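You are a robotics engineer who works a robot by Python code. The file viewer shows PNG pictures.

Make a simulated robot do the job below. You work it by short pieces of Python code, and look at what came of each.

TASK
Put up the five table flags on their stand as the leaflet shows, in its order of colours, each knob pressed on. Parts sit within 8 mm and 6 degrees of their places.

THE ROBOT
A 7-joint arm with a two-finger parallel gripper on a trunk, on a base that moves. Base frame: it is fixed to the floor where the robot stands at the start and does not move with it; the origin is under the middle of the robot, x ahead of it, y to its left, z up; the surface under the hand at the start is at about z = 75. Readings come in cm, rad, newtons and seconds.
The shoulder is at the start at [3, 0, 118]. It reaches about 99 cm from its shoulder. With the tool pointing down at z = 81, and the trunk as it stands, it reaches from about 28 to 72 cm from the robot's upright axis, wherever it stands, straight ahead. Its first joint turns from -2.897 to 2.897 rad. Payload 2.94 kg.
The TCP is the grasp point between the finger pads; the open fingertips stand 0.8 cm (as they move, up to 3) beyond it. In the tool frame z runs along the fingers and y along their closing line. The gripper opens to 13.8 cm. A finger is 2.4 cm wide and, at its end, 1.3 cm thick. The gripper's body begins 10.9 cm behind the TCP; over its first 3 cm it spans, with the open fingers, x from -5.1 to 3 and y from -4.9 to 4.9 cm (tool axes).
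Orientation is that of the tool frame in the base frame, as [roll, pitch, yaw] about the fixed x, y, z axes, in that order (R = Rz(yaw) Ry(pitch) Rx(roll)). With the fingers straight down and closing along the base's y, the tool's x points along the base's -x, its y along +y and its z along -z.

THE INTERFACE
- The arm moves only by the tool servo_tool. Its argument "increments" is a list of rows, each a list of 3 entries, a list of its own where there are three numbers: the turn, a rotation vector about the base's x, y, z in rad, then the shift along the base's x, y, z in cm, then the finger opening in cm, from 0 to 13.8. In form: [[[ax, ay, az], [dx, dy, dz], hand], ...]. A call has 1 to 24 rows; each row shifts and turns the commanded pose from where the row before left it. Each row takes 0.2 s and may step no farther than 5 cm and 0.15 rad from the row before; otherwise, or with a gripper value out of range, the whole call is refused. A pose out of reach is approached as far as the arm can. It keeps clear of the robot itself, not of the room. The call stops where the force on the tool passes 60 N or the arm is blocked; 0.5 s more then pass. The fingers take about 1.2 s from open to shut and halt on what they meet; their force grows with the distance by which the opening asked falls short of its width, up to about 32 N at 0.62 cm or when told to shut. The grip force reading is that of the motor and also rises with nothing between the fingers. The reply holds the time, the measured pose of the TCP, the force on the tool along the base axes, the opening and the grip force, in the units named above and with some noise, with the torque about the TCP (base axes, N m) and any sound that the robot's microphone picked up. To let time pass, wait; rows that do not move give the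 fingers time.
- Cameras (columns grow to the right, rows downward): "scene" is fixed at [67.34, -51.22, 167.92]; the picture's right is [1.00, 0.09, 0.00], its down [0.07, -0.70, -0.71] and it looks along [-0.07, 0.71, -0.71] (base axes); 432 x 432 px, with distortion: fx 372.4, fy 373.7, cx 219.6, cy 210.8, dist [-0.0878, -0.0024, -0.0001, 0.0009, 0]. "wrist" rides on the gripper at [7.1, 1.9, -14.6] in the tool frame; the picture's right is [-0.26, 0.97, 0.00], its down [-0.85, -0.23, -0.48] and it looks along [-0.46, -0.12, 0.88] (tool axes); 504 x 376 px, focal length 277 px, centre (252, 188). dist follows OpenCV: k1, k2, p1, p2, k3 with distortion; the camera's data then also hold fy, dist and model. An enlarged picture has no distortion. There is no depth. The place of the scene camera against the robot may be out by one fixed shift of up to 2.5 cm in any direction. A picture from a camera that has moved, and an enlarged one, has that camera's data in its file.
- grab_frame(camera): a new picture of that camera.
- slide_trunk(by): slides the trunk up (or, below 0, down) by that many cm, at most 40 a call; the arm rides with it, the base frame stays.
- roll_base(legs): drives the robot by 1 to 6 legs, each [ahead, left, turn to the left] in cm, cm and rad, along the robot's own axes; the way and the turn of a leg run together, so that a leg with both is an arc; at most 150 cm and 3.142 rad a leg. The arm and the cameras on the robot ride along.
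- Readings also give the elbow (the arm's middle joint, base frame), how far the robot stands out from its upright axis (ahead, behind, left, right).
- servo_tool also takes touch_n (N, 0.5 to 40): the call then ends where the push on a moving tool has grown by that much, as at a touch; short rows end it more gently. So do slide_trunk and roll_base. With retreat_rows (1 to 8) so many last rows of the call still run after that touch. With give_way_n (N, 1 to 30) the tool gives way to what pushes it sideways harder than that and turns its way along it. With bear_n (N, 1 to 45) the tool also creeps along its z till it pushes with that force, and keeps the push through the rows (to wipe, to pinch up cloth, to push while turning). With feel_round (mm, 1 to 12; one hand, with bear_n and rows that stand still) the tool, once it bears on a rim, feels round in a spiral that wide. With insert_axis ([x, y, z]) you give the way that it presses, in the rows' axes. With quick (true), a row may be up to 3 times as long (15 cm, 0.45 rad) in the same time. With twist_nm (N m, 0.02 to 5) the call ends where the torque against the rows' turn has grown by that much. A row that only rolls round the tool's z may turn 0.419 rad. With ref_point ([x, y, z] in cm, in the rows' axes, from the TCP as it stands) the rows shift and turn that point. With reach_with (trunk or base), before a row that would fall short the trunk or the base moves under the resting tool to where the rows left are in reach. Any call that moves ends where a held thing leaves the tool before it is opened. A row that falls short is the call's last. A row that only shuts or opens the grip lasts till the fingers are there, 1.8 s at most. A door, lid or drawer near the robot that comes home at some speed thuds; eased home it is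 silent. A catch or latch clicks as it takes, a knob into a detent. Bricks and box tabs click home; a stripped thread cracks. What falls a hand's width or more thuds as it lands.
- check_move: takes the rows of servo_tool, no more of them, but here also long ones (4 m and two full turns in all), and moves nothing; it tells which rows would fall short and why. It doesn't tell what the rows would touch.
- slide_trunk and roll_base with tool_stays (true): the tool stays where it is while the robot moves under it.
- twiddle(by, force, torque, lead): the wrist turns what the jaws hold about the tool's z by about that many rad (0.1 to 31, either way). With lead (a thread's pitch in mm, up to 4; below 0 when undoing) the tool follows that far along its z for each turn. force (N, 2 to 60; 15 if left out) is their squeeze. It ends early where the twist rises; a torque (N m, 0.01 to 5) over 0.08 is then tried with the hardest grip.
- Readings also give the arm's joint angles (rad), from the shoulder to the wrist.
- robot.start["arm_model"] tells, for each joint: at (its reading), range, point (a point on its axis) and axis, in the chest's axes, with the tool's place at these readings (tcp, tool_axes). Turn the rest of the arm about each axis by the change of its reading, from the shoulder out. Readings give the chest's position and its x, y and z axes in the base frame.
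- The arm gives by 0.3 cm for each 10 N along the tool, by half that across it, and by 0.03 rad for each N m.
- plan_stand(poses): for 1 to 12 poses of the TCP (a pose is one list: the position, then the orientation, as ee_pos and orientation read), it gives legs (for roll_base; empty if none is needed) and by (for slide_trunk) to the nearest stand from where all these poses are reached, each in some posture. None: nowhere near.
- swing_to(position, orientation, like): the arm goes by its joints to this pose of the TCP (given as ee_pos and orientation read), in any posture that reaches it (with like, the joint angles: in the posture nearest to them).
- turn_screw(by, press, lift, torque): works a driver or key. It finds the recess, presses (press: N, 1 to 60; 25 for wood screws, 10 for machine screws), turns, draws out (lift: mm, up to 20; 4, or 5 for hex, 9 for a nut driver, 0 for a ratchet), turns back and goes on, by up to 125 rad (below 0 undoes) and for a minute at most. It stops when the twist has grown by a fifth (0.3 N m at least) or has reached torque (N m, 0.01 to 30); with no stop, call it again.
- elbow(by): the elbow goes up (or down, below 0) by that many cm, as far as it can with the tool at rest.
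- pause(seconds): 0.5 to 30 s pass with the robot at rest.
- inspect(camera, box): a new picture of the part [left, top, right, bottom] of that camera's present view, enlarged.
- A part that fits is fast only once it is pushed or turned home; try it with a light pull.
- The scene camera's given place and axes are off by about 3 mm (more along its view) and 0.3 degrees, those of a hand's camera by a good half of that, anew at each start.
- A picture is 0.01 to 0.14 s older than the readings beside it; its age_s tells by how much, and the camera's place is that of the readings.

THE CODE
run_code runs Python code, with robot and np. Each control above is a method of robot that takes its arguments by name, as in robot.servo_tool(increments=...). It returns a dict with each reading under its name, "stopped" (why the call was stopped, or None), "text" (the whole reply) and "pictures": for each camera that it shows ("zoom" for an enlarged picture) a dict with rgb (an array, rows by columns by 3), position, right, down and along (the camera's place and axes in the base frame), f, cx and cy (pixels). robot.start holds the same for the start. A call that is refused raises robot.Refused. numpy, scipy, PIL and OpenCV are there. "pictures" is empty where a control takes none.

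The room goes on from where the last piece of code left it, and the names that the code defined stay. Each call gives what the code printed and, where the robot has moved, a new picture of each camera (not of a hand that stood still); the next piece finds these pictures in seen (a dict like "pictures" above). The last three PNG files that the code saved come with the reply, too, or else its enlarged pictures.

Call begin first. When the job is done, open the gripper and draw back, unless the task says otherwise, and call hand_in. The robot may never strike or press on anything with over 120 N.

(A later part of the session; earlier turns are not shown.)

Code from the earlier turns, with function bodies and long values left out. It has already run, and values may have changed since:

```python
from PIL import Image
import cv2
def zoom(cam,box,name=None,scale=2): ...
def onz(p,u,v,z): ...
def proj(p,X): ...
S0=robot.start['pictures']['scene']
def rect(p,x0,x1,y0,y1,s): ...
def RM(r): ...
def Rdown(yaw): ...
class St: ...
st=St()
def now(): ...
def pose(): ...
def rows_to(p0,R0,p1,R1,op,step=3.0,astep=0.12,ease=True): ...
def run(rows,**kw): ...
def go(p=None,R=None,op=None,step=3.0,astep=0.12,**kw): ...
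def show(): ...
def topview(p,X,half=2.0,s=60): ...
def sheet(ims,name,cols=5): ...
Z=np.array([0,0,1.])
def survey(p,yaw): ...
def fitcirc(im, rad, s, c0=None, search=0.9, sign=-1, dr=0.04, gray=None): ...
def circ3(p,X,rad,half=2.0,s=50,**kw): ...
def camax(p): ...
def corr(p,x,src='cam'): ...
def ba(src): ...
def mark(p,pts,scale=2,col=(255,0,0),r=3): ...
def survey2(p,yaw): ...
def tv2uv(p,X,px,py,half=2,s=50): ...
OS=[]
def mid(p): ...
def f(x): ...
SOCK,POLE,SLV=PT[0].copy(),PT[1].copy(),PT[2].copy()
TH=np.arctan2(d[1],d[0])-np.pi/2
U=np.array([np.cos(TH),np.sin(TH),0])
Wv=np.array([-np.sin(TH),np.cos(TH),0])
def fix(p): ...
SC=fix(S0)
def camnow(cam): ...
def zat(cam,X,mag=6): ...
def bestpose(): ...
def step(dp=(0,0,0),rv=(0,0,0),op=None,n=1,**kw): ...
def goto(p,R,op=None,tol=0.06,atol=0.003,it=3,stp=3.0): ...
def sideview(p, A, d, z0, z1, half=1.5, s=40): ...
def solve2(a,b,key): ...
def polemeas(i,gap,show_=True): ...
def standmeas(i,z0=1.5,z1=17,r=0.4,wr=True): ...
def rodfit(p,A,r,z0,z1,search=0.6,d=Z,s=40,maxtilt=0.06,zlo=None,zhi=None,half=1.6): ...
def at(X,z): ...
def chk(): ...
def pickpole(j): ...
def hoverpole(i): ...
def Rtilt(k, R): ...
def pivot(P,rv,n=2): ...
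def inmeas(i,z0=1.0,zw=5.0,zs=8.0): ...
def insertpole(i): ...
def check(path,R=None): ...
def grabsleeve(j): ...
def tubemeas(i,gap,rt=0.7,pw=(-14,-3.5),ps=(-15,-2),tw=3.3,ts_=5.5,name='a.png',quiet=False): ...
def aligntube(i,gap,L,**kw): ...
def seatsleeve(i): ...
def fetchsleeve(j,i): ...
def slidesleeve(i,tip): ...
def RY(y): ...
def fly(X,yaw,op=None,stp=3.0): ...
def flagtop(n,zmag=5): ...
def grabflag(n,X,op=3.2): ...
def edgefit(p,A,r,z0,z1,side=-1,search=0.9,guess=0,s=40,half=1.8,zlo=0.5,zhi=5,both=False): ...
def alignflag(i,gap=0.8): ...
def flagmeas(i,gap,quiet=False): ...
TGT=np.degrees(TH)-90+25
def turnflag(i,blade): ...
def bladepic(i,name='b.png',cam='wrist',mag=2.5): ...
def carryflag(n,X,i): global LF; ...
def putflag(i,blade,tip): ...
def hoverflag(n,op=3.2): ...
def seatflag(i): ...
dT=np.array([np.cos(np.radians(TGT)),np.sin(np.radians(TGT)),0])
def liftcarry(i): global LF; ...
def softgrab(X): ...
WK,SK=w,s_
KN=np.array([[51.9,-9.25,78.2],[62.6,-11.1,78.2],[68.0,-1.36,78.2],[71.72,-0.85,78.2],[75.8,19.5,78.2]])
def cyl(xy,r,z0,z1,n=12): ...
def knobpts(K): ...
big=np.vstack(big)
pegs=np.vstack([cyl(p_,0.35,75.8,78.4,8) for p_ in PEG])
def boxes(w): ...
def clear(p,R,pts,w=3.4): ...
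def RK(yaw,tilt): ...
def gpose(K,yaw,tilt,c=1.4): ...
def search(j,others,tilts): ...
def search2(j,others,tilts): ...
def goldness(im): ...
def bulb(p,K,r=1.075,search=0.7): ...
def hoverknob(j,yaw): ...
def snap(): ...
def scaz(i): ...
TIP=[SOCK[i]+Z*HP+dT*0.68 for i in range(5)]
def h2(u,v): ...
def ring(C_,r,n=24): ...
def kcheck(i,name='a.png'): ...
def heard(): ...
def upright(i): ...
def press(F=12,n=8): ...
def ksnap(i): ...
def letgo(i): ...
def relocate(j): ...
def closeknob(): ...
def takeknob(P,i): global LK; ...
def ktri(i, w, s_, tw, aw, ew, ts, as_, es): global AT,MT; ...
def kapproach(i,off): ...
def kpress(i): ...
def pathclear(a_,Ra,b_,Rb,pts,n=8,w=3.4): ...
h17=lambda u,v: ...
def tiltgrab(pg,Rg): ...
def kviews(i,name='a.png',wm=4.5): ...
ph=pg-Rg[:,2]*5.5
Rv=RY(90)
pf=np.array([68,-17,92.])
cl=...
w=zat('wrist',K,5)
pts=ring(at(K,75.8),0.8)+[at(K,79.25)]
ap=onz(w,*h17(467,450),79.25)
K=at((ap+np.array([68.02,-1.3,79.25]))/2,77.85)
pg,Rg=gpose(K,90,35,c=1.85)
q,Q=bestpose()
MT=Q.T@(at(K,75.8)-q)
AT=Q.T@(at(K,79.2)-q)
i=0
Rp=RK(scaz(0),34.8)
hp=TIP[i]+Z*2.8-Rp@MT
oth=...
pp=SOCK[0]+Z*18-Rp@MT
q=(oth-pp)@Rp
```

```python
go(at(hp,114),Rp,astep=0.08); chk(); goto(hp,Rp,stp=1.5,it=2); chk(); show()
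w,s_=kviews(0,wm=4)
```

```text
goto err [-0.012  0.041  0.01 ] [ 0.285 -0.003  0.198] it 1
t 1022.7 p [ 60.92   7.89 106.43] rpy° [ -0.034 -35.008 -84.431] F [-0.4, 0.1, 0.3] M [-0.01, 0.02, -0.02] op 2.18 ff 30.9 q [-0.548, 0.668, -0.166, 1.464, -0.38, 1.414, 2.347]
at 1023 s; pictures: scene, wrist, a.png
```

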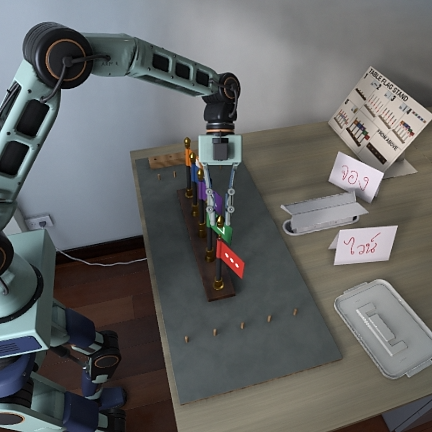

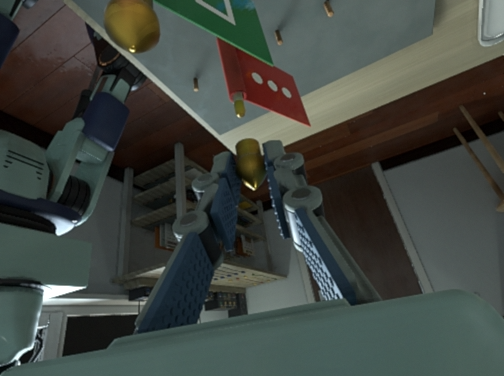

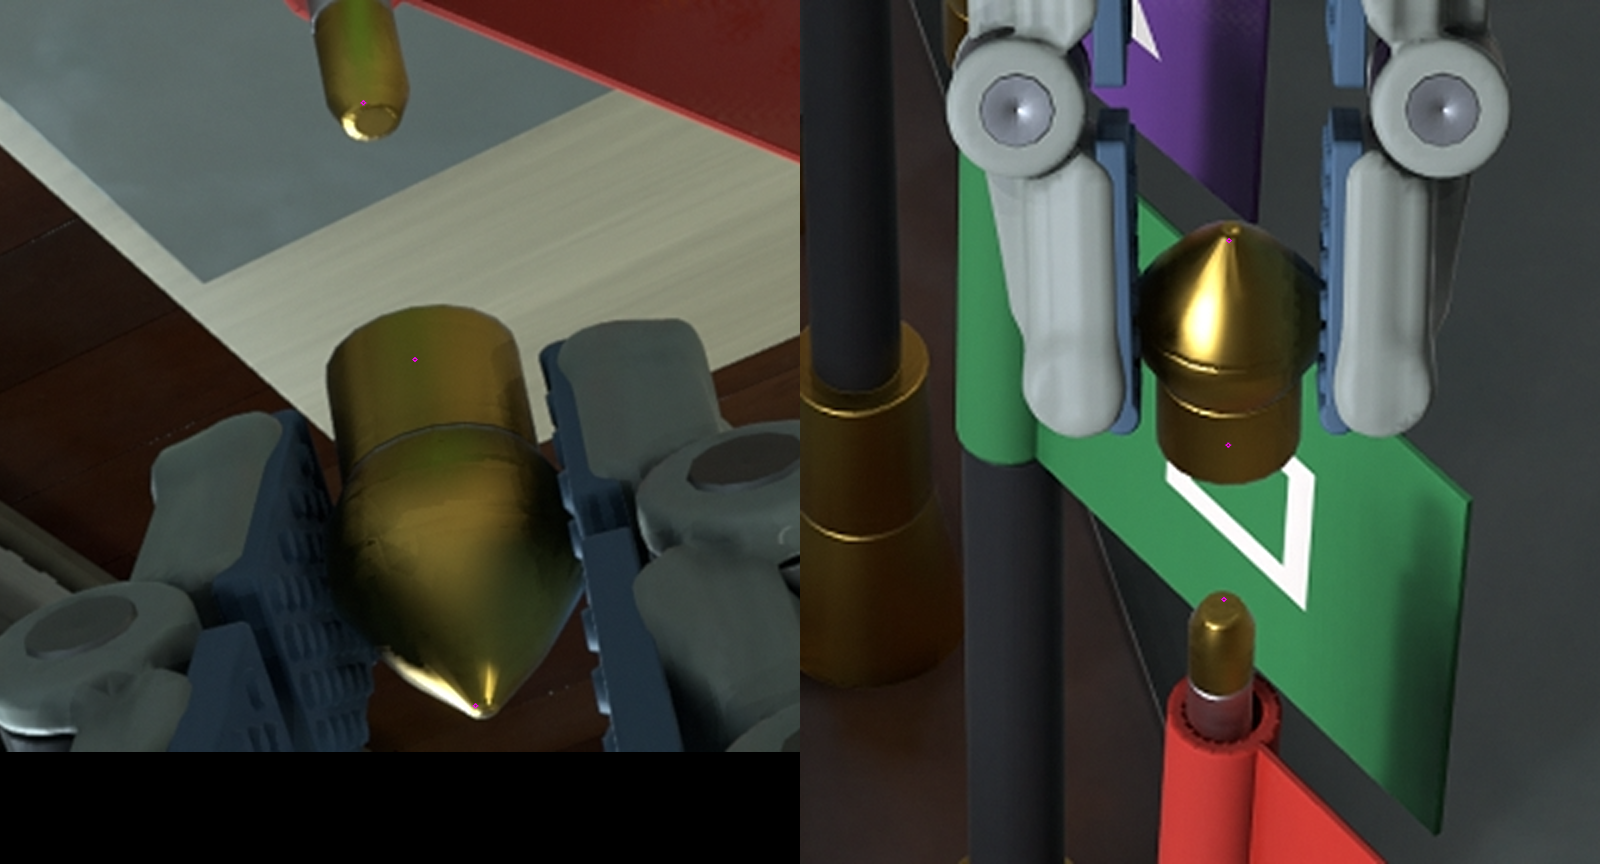

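```python
off=ktri(0,w,s_,(372,121),(484,712),(423,305),(1222,606),(1231,229),(1228,484))
w,s_,m=kapproach(0,off)
```

```text
tip-socket [ 0.508 -0.657 19.327] [0.024, 0.024] axis [0.008 0.013 3.39 ] [0.021, 0.021] [0.036, 0.036] mouth-tip [0.062 0.134 2.883]
mouth-tip by pose [0.048 0.058 0.6  ]
at 1027 s; pictures: scene, wrist, a.png
```

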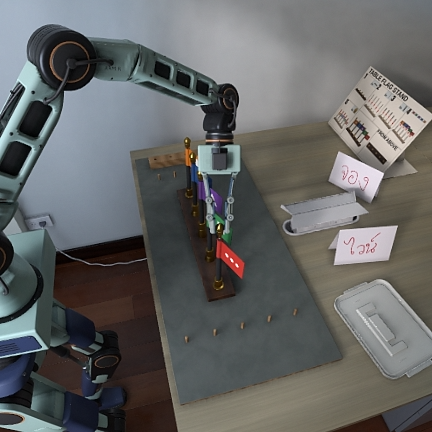

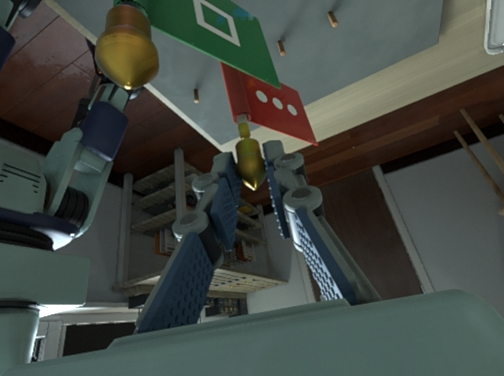

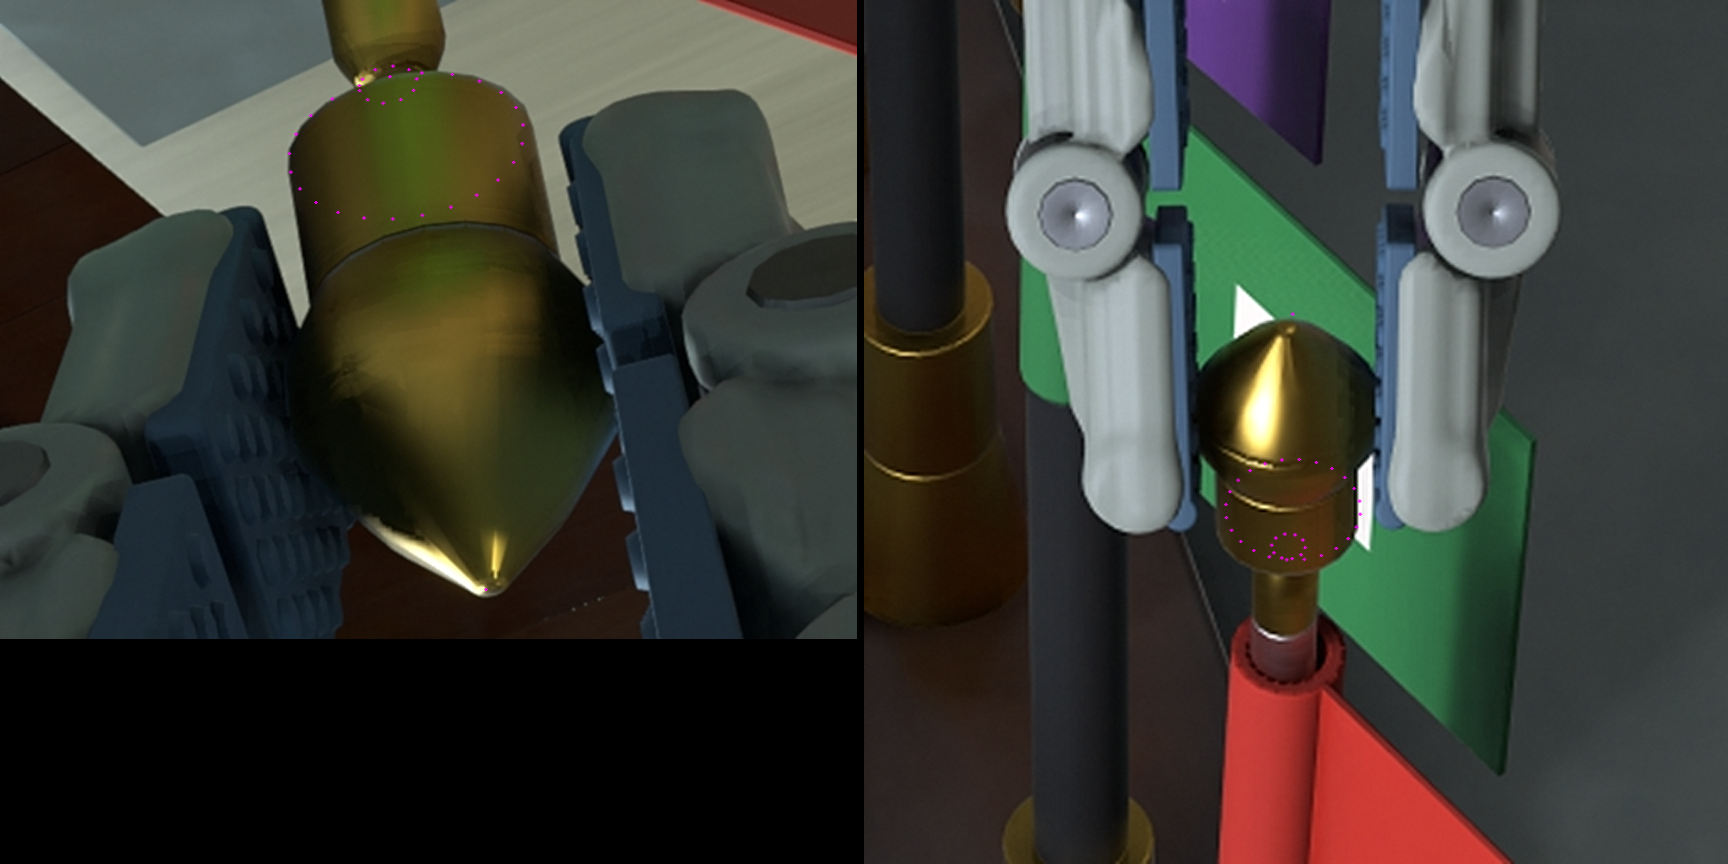

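```python
kpress(0)
```

```text
STOP: stopped in row 21: the force on the tool changed by as much as was asked; the commanded pose now lies on the row's line, as far along as the tool got
['heard: snap']
mouth-tip [-0.04   0.082 -1.167]
t 1035.1 p [ 60.34   8.27 102.45] rpy° [  0.607 -34.721 -84.774] F [-1.2, -0.1, -0.3] M [-0.11, -0.03, -0.01] op 2.18 ff 31.4 q [-0.562, 0.719, -0.169, 1.508, -0.375, 1.326, 2.396] 
z 102.44 F [0.24, -0.36, 2.48]
z 102.34 F [0.03, 0.08, 7.0]
z 102.34 F [0.02, -0.23, 9.35]
z 102.34 F [0.12, 0.25, 11.03]
z 102.34 F [0.15, 0.04, 13.69]
depth 1.186333251597489
[0.32, -0.21, -0.07]
STOP: stopped in row 8: the force on the tool changed by as much as was asked; the commanded pose now lies on the row's line, as far along as the tool got
t 1044.8 p [ 60.38   8.32 102.33] rpy° [  0.607 -34.721 -84.832] F [-0.3, -0.5, -0.7] M [0.0, 0.0, -0.02] op 2.18 ff 30.3 q [-0.564, 0.717, -0.171, 1.51, -0.372, 1.325, 2.395] 
off axis [-0.083  0.076]
at 1046 s; pictures: scene, wrist, a.png
```

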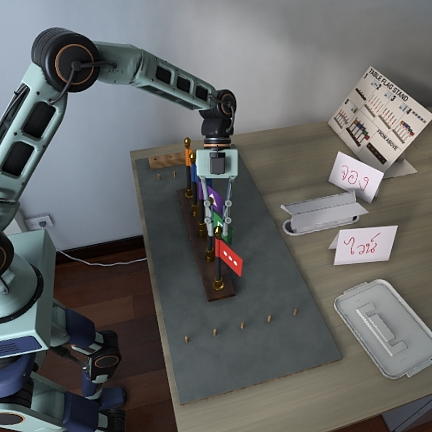

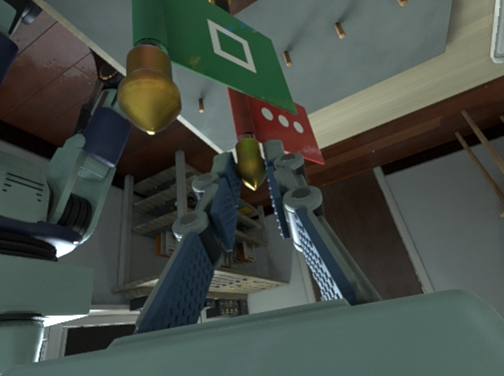

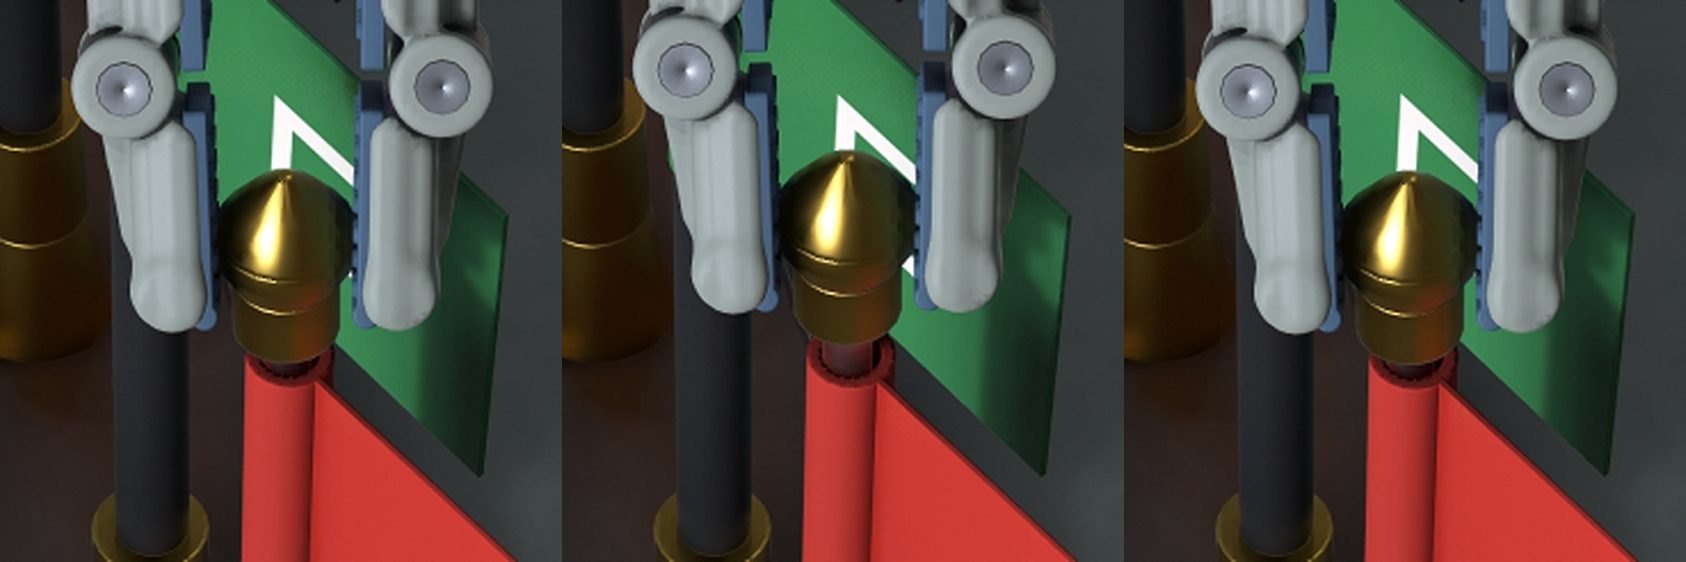

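```python
def mouthoff(i):
    p,R=bestpose(); d=(p+R@MT-SOCK[i]); d[2]=0; return d
def setfoot(i,amt=0.6):
    step((0,0,0.25),n=2)
    d=-dT*amt-mouthoff(i); pivot(SOCK[i],np.cross(Z,d/18),n=4); now(); print('leaned',mouthoff(i),st.r['mean force'])
    step((0,0,-0.9),n=9,touch_n=3); now(); step((0,0,-0.15)); now(); print(st.r['mean force'])
    for k_ in range(2):
        d=-dT*0.03-mouthoff(i)
        if np.linalg.norm(d)<0.08: break
        pivot(SOCK[i]-Z*2.8,np.cross(Z,d/20.8),n=4); now(); print('back',mouthoff(i),st.r['mean force'])
    heard()
def letgo(i):
    step(op=2.0); step(op=2.45); step(op=3.2); heard(); go(at(pose()[0],112),None,step=1.5); chk(); now()
    p=zat('scene',SOCK[i]+Z*19,8); Image.fromarray(mark(p,[SOCK[i]+Z*(18+3.4),SOCK[i]+Z*17.3],1.7,col=(255,0,255))).save('c.png')
setfoot(0); letgo(0)
```

```text
leaned [-0.451  0.499  0.   ] [0.69, -0.29, 0.01]
STOP: stopped in row 5: the force on the tool changed by as much as was asked; the commanded pose now lies on the row's line, as far along as the tool got
[0.6, 0.22, 1.9]
back [-0.148  0.132  0.   ] [0.61, 0.15, 2.69]
back [-0.084 -0.018  0.   ] [0.64, -0.38, 5.17]
at 1063 s; pictures: scene, wrist, c.png
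```

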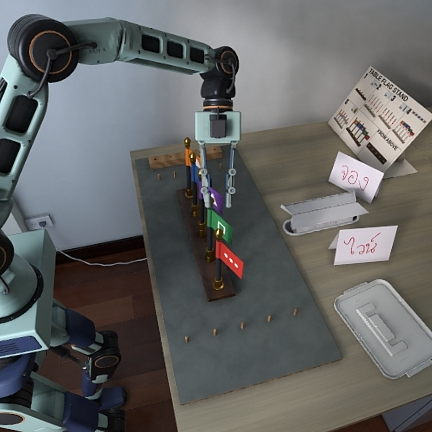

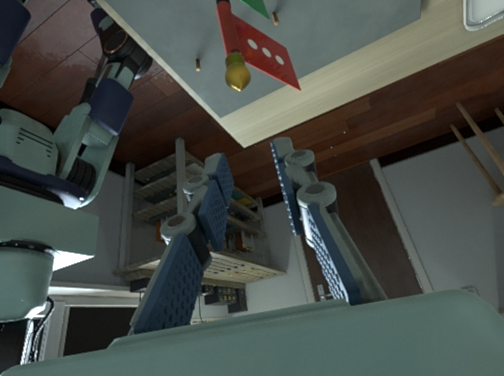

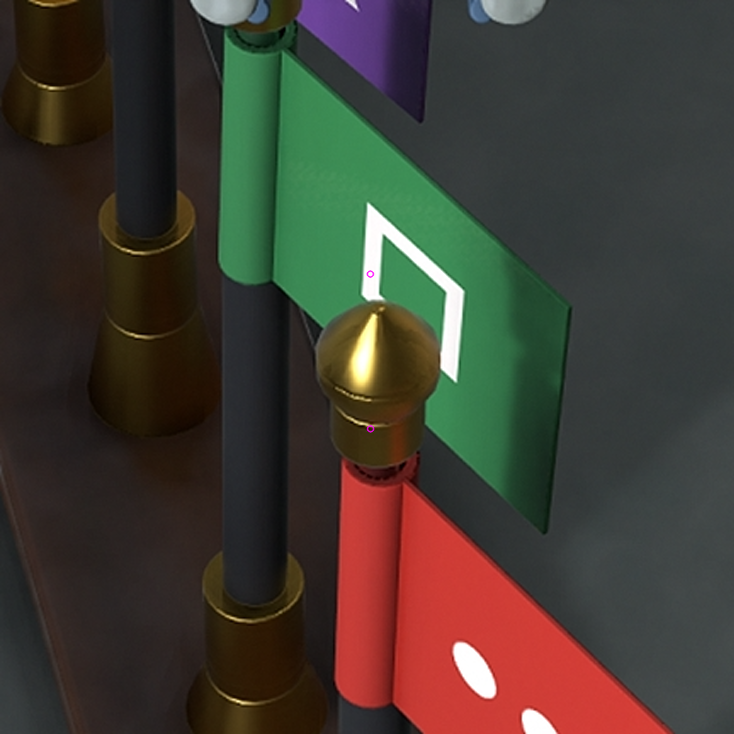

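```python
go(at(pose()[0],116),RY(st.yaw),astep=0.08); chk()
fly(at(SOCK[1]+Wv*2,118),-60,op=13.8)
r=robot.roll_base(legs=[[0,24,0]]); st.r=r; print(r['stopped'],r['robot x, y, heading']); now(); show()
def inspectall(idx=range(5),name='a.png'):
    ims=[];ims2=[]
    for i in idx:
        X=SOCK[i]+Z*19.95; fly(at(SOCK[i]+U*4.2,112),np.degrees(TH)+15); now()
        w=zat('wrist',X,6); P,R_,e,im=bulb(w,X,r=1.1,search=1.1)
        s_=zat('scene',X,10); P2,_,_,_=P,0,0,0
        w2=zat('wrist',SOCK[i]+Z*17.3+dT*4,2.2); 
        print(i,'bulb offset',(P-X)[:2],'|%.2f|'%np.linalg.norm(P-X),round(R_,2)); ims.append(im)
        im2=topview(w2,SOCK[i]+Z*17.25+dT*4,6,30).copy(); ims2.append(im2)
    sheet(ims,name); sheet(ims2,'b.png')
inspectall()
```

```text
None [8.24, 5.37, 0.342]
t 1069.2 p [ 48.28  40.85 117.99] rpy° [ -0.149  -0.401 -60.195] F [0.2, -0.3, 0.7] M [-0.02, 0.0, 0.01] op 13.77 ff 0.0 q [-0.419, 0.36, -0.014, 1.461, -0.002, 1.323, 1.798] 
0 bulb offset [ 0.279 -0.719] |0.77| 1.09
1 bulb offset [ 0.6   -0.565] |0.82| 1.11
2 bulb offset [ 0.614 -0.568] |0.84| 1.11
3 bulb offset [ 0.354 -0.659] |0.75| 1.11
4 bulb offset [ 0.595 -0.45 ] |0.75| 1.11
at 1080 s; pictures: scene, wrist, a.png, b.png
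```

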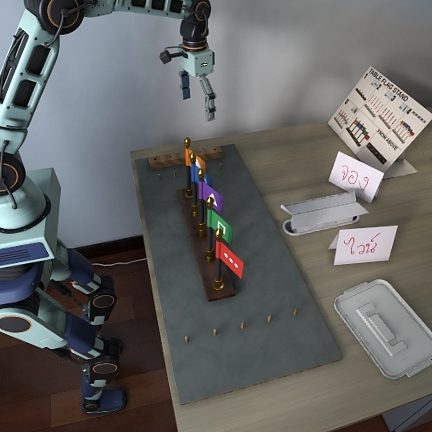

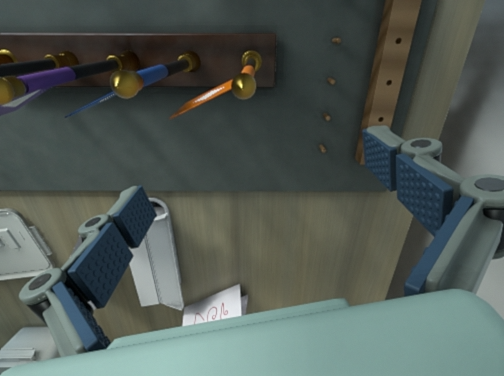

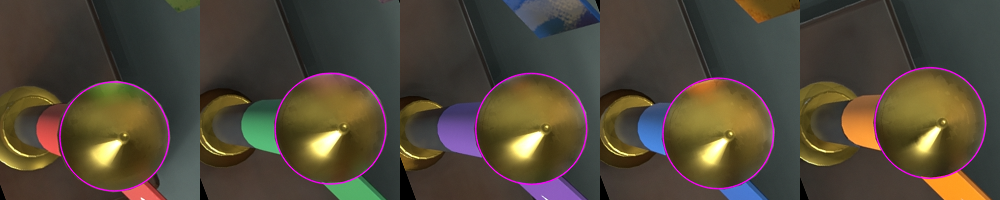

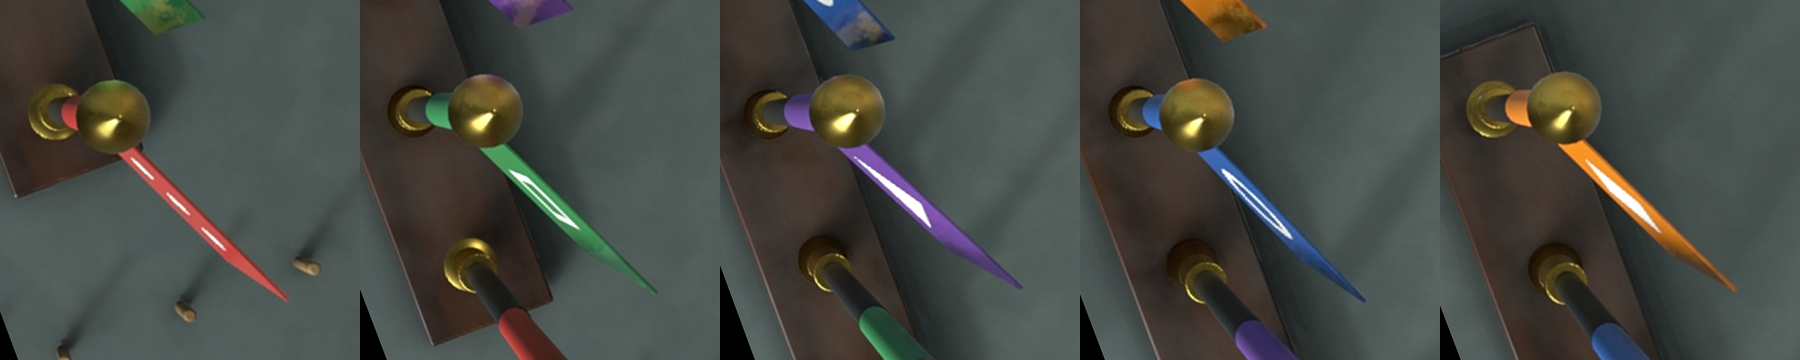

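```python
fly(at(SOCK[2]-U*14,118),np.degrees(TH)); now()
a0=zoom('scene',[165,125,265,305]); robot.pause(seconds=30); robot.pause(seconds=30); now(); a1=zoom('scene',[165,125,265,305])
b0=zoom('scene',[185,190,255,290],None)
dif=np.clip(np.abs(a0['rgb'].astype(float)*a1['rgb'].mean()/a0['rgb'].mean()-a1['rgb'])*4,0,255).astype(np.uint8)
sheet([cv2.resize(x_,None,fx=2,fy=2,interpolation=cv2.INTER_CUBIC) for x_ in (a1['rgb'],dif)],'a.png')
s1=robot.grab_frame(camera='scene')['pictures']['scene']['rgb']
dif=np.clip(np.abs(S0['rgb'].astype(float)-s1)*3,0,255).astype(np.uint8)
sheet([cv2.resize(x_,None,fx=2,fy=2,interpolation=cv2.INTER_CUBIC) for x_ in (s1,dif)],'b.png')
# stand: compare its near end with the picture from before the work
p0=fix(OS[0][1]); p1=zat('scene',SOCK[0],6); X=at(SOCK[0]-Wv*2.5,77.8)
t0=topview(p0,X,5,40); t1=topview(p1,X,5,40); sheet([t0,t1,np.clip(np.abs(t0.astype(float)-t1)*4,0,255).astype(np.uint8)],'c.png')
```

```text
at 1143 s; pictures: scene, wrist, a.png, b.png, c.png
```

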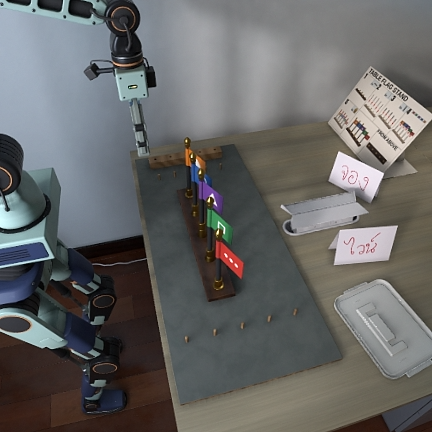

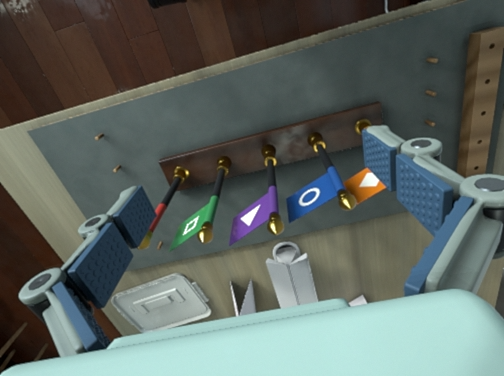

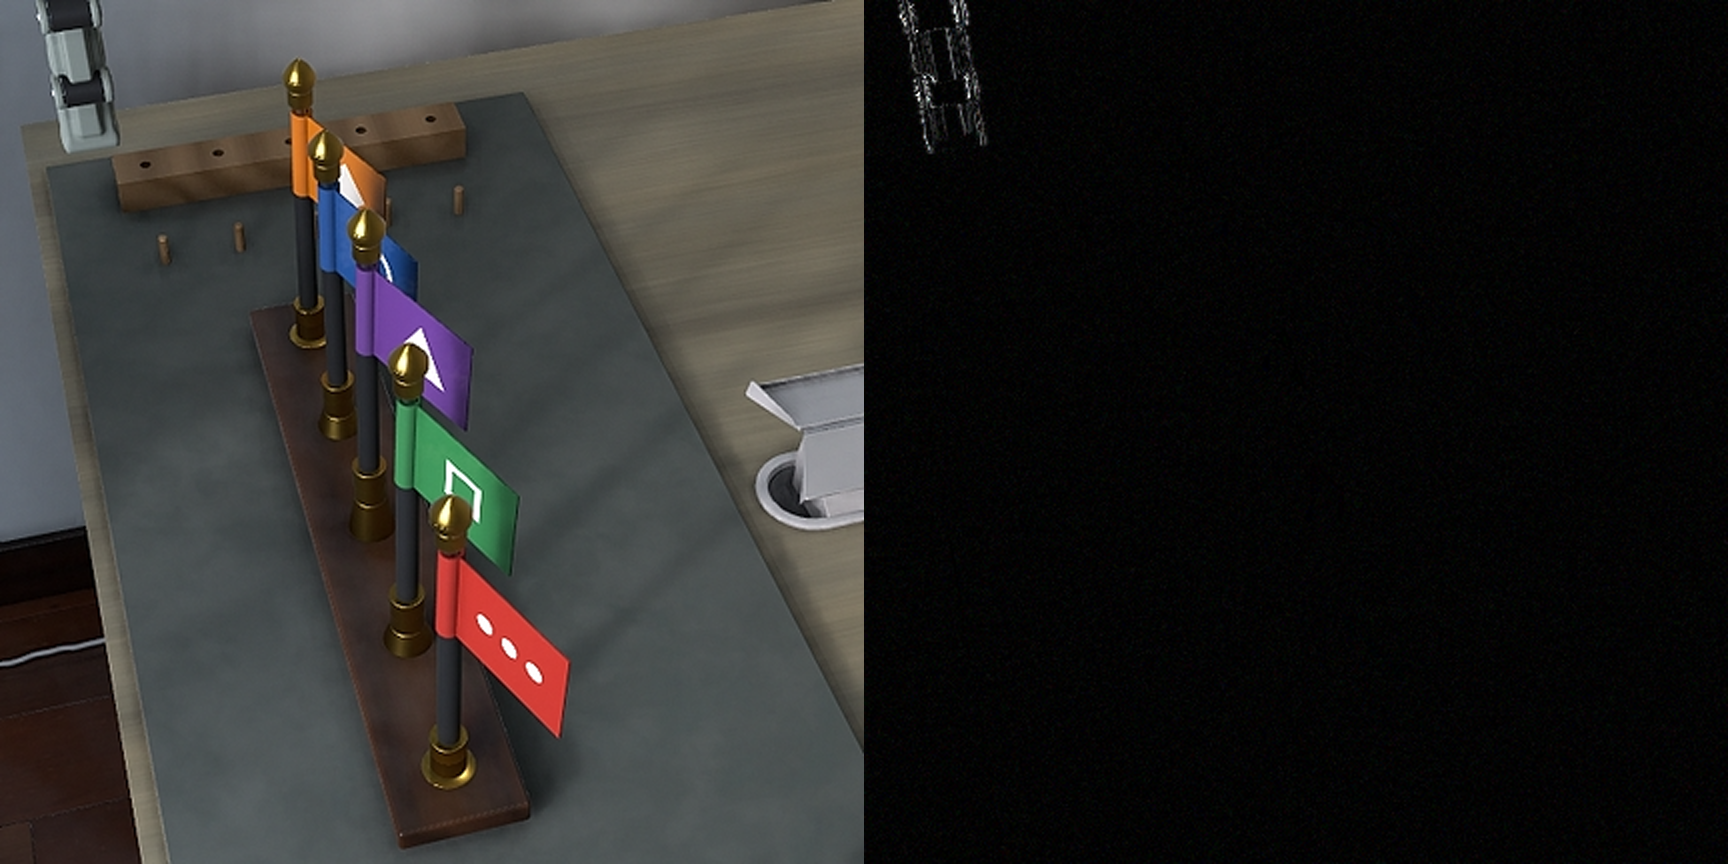

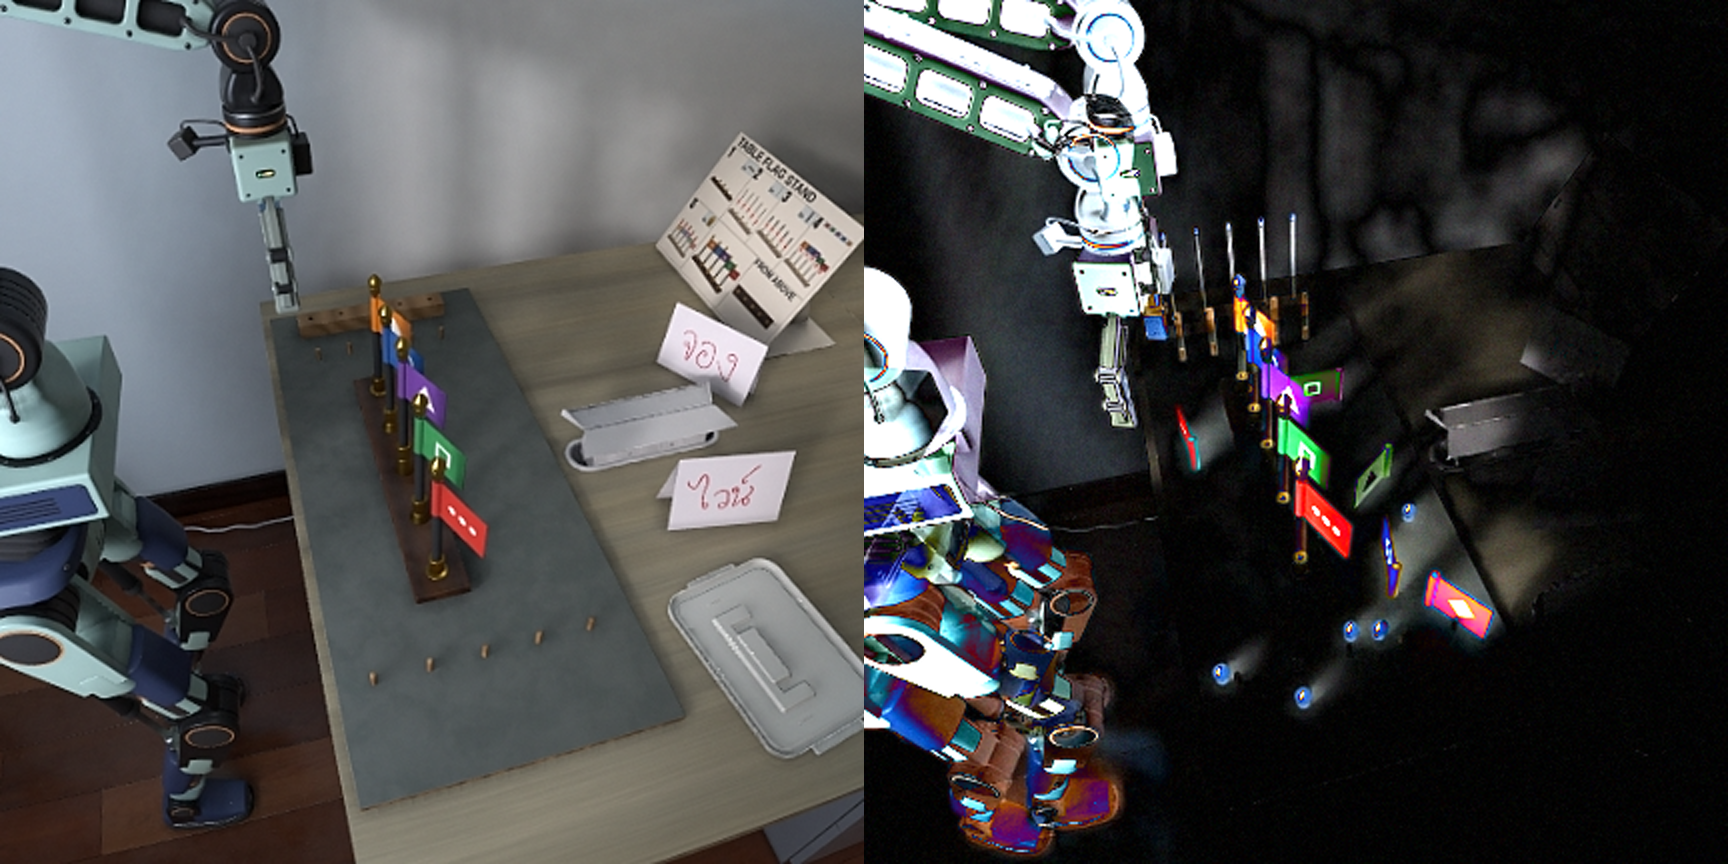

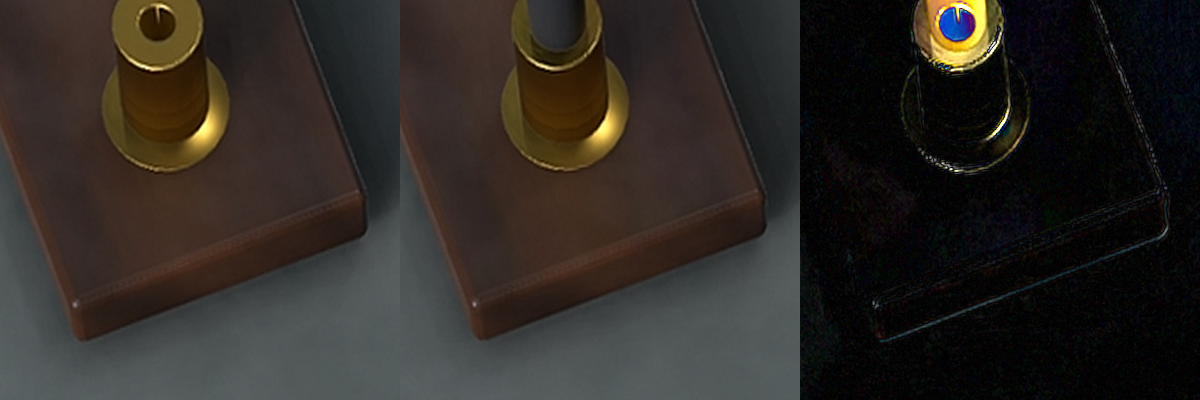

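```python
import os,glob
fs=sorted(glob.glob('*scene*.png')); print(len(fs),fs[-26:])
ims=[]
X=SOCK[4]+Z*21.35; u,v=proj(SC,X)
for f_ in fs[-24:]:
    im=np.array(Image.open(f_).convert('RGB')); M=np.array([[10,0,-10*(u-9)],[0,10,-10*(v-5)]],float)
    t=cv2.warpAffine(im,M,(180,200),flags=cv2.INTER_CUBIC); cv2.circle(t,(90,50),3,(255,0,255),1); cv2.putText(t,f_[:4],(2,14),0,0.5,(255,255,255),1); ims.append(t)
sheet(ims,'a.png',8)
```

```text
0 []
Traceback (most recent call last):
  File "code100", line 9, in <module>
    sheet(ims,'a.png',8)
    ~~~~~^^^^^^^^^^^^^^^
  File "code8", line 21, in sheet
    hh=max(i.shape[0] for i in ims);w=max(i.shape[1] for i in ims);rows=(len(ims)+cols-1)//cols
ValueError: max() iterable argument is empty
at 1143 s; pictures: none, as the robot has not moved
```

```python
YC=TGT+90; nT=np.array([-dT[1],dT[0],0])
BO={0:(0.279,-0.719),1:(0.6,-0.565),2:(0.614,-0.568),3:(0.354,-0.659),4:(0.595,-0.45)}
def boff(i,keep=None):
    now(); X=SOCK[i]+Z*19.95; w=zat('wrist',X,5); P,R_,e,im=bulb(w,X,r=1.1,search=1.1); d=P-X; q=bestpose()[0]-SOCK[i]
    print(i,'knob along %.2f across %.2f | hand along %.2f across %.2f'%(d@dT,d@nT,q@dT,q@nT),'F',st.r['mean force'],'op',st.r['opening'])
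    if keep is not None: keep.append(im)
    return d
def cagein(i,ims):
    d=np.array([*BO[i],0]); C_=SOCK[i]+dT*(d@dT)+nT*(d@nT)*0.5
    fly(at(pose()[0],114),st.yaw); fly(at(C_,114),YC,op=3.6)
    goto(C_+Z*25.5,RY(YC),stp=2,it=2); chk(); boff(i,ims)
    step((0,0,-3.75),n=5,touch_n=4); chk(); step(op=2.5); return boff(i,ims)
i=0; ims=[]; d=cagein(0,ims)
for k_ in range(3):
    step(-dT*0.45,n=8); d=boff(i,ims)
sheet(ims,'a.png')
```

```text
goto err [-0.068  0.02   0.092] [-0.068 -0.015  0.024] it 1
0 knob along 0.71 across -0.34 | hand along 0.77 across -0.13 F [-0.44, -0.07, -0.14] op 3.59
0 knob along 0.76 across -0.29 | hand along 0.72 across -0.11 F [-0.01, 0.12, 0.04] op 2.52
0 knob along 0.38 across -0.20 | hand along 0.26 across -0.04 F [0.22, 0.41, -0.17] op 2.52
0 knob along -0.12 across -0.20 | hand along -0.23 across -0.18 F [0.12, 0.57, -0.13] op 2.52
0 knob along -0.55 across -0.13 | hand along -0.65 across -0.11 F [-0.02, 0.21, -0.1] op 2.52
at 1163 s; pictures: scene, wrist, a.png
```

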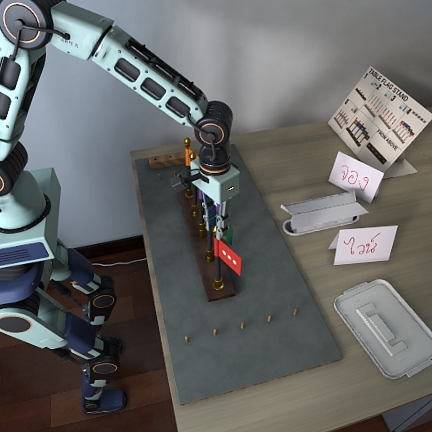

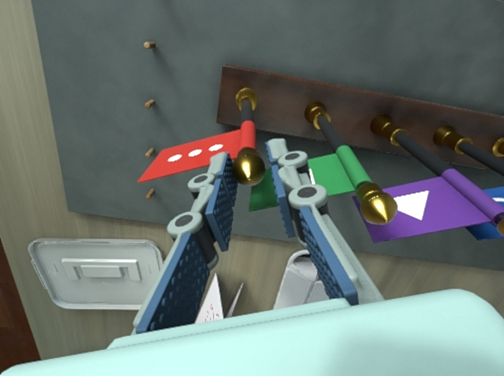

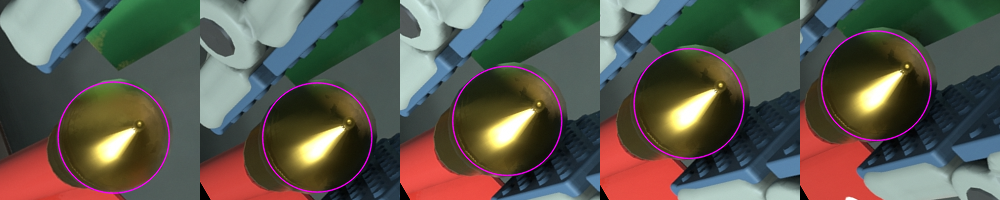

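```python
ims=[]
step(-dT*0.17,n=4); d=boff(i,ims)
for k_ in range(5):
    step(dT*0.22,n=8); d=boff(i,ims)
    if (bestpose()[0]-SOCK[i])@dT>0.12: break
robot.pause(seconds=5); d=boff(i,ims)
sheet(ims,'a.png',7)
```

```text
0 knob along -0.69 across -0.02 | hand along -0.81 across -0.02 F [-0.06, 0.37, -0.16] op 2.52
0 knob along -0.40 across -0.06 | hand along -0.51 across -0.06 F [0.1, 0.03, 0.13] op 2.52
0 knob along -0.17 across -0.03 | hand along -0.28 across -0.08 F [-0.11, 0.0, 0.21] op 2.52
0 knob along -0.06 across -0.01 | hand along -0.18 across -0.09 F [-0.35, 0.04, 0.0] op 2.52
0 knob along 0.05 across 0.15 | hand along -0.00 across -0.00 F [0.25, -0.27, -0.01] op 2.52
0 knob along 0.12 across 0.09 | hand along 0.35 across 0.01 F [-0.08, -0.23, 0.23] op 2.52
0 knob along 0.15 across 0.09 | hand along 0.35 across 0.01 F [0.05, -0.14, -0.32] op 2.52
at 1187 s; pictures: scene, wrist, a.png
```

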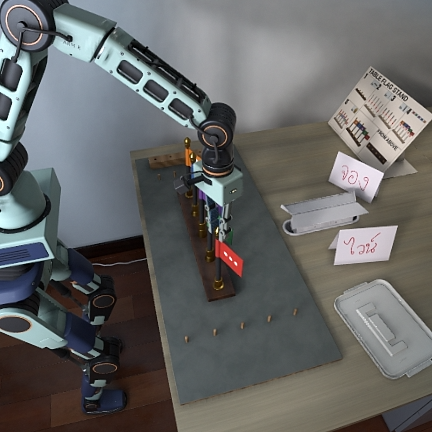

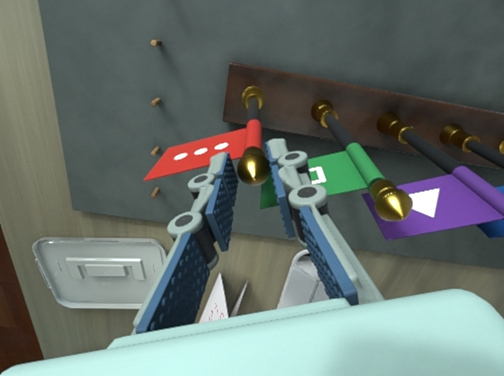

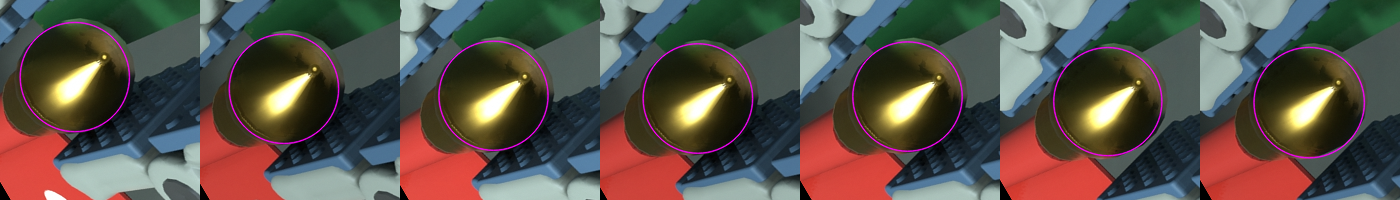

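```python
step(op=3.0); step(op=3.6); step((0,0,4),n=5); ims=[]
for k_ in range(4):
    d=boff(i,ims)
    if k_<3: robot.pause(seconds=30)
sheet(ims,'a.png',7)
```

```text
0 knob along 0.14 across -0.01 | hand along 0.36 across -0.05 F [-0.17, 0.11, -0.42] op 3.58
0 knob along 0.14 across -0.01 | hand along 0.36 across -0.05 F [0.06, -0.17, -0.14] op 3.58
0 knob along 0.13 across -0.01 | hand along 0.36 across -0.05 F [-0.36, 0.17, -0.05] op 3.58
0 knob along 0.14 across -0.01 | hand along 0.36 across -0.05 F [-0.43, -0.21, -0.2] op 3.58
at 1284 s; pictures: scene, wrist, a.png
```

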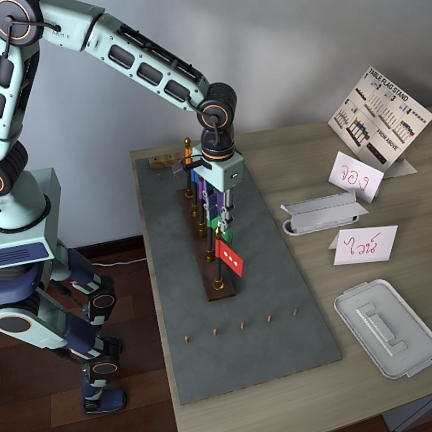

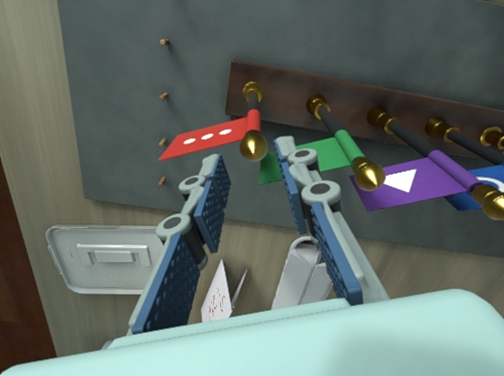

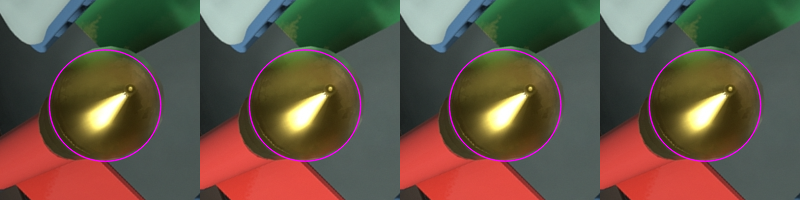

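```python
def straighten(i):
    ims=[]; d=cagein(i,ims)
    for k_ in range(6):
        a_=d@dT
        if a_<-0.6: break
        step(-dT*min(0.45,a_+0.68),n=8); chk(); d=boff(i,ims)
        if np.linalg.norm(st.r['mean force'][:2])>1.5: break
    for k_ in range(7):
        step(dT*0.2,n=8); chk(); d=boff(i)
        if (bestpose()[0]-SOCK[i])@dT>0.15: break
    step(op=3.0); step(op=3.6); step((0,0,4),n=5); chk(); d=boff(i,ims); return ims[-1]
out=[straighten(1),straighten(2)]; sheet(out,'a.png')
```

```text
goto err [-0.002 -0.115 -0.177] [0.009 0.157 0.085] it 1
1 knob along 0.81 across 0.10 | hand along 0.74 across 0.09 F [-0.45, -0.17, 0.04] op 3.58
1 knob along 0.77 across -0.01 | hand along 0.74 across -0.04 F [0.36, -0.26, -0.01] op 2.47
1 knob along 0.48 across -0.06 | hand along 0.38 across 0.00 F [-0.01, -0.15, 0.26] op 2.53
1 knob along 0.00 across 0.04 | hand along -0.09 across 0.07 F [0.25, 0.03, 0.13] op 2.53
1 knob along -0.40 across 0.07 | hand along -0.49 across 0.09 F [0.18, 0.06, 0.19] op 2.53
1 knob along -0.72 across 0.04 | hand along -0.80 across 0.11 F [-0.01, 0.05, -0.47] op 2.48
1 knob along -0.33 across -0.09 | hand along -0.44 across -0.08 F [0.02, 0.19, -0.29] op 2.48
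1 knob along -0.33 across 0.01 | hand along -0.42 across 0.06 F [0.27, -0.06, -0.65] op 2.48
1 knob along -0.00 across -0.04 | hand along -0.09 across 0.03 F [-0.05, -0.08, -0.2] op 2.48
1 knob along 0.15 across 0.04 | hand along 0.15 across -0.00 F [0.0, -0.14, 0.04] op 2.48
1 knob along 0.19 across 0.07 | hand along 0.42 across 0.07 F [-0.04, -0.12, 0.14] op 2.51
1 knob along 0.19 across 0.04 | hand along 0.40 across 0.07 F [-0.03, 0.18, -0.14] op 3.6
goto err [0.011 0.009 0.041] [-0.329  0.077  0.199] it 1
2 knob along 0.76 across 0.11 | hand along 0.83 across -0.00 F [0.0, -0.04, -0.15] op 3.6
2 knob along 0.78 across 0.13 | hand along 0.86 across 0.04 F [0.3, -0.5, -0.02] op 2.48
2 knob along 0.54 across 0.05 | hand along 0.43 across -0.03 F [-0.14, 0.28, 0.22] op 2.49
2 knob along 0.11 across 0.19 | hand along 0.02 across 0.13 F [-0.13, 0.21, -0.01] op 2.49
2 knob along -0.34 across 0.12 | hand along -0.43 across 0.09 F [0.02, -0.51, -0.2] op 2.49
2 knob along -0.68 across 0.08 | hand along -0.76 across 0.06 F [0.04, -0.2, -0.25] op 2.49
2 knob along -0.47 across 0.06 | hand along -0.56 across -0.01 F [0.23, -0.15, -0.1] op 2.47
2 knob along -0.38 across 0.12 | hand along -0.48 across 0.04 F [-0.25, -0.28, -0.22] op 2.47
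2 knob along 0.00 across 0.16 | hand along -0.10 across 0.10 F [-0.27, 0.32, -0.28] op 2.47
2 knob along 0.18 across 0.11 | hand along 0.11 across 0.05 F [0.25, 0.08, 0.19] op 2.47
2 knob along 0.13 across 0.05 | hand along 0.33 across -0.00 F [-0.22, 0.01, 0.35] op 2.47
2 knob along 0.10 across 0.18 | hand along 0.30 across 0.09 F [-0.3, -0.34, 0.09] op 3.58
at 1367 s; pictures: scene, wrist, a.png
```

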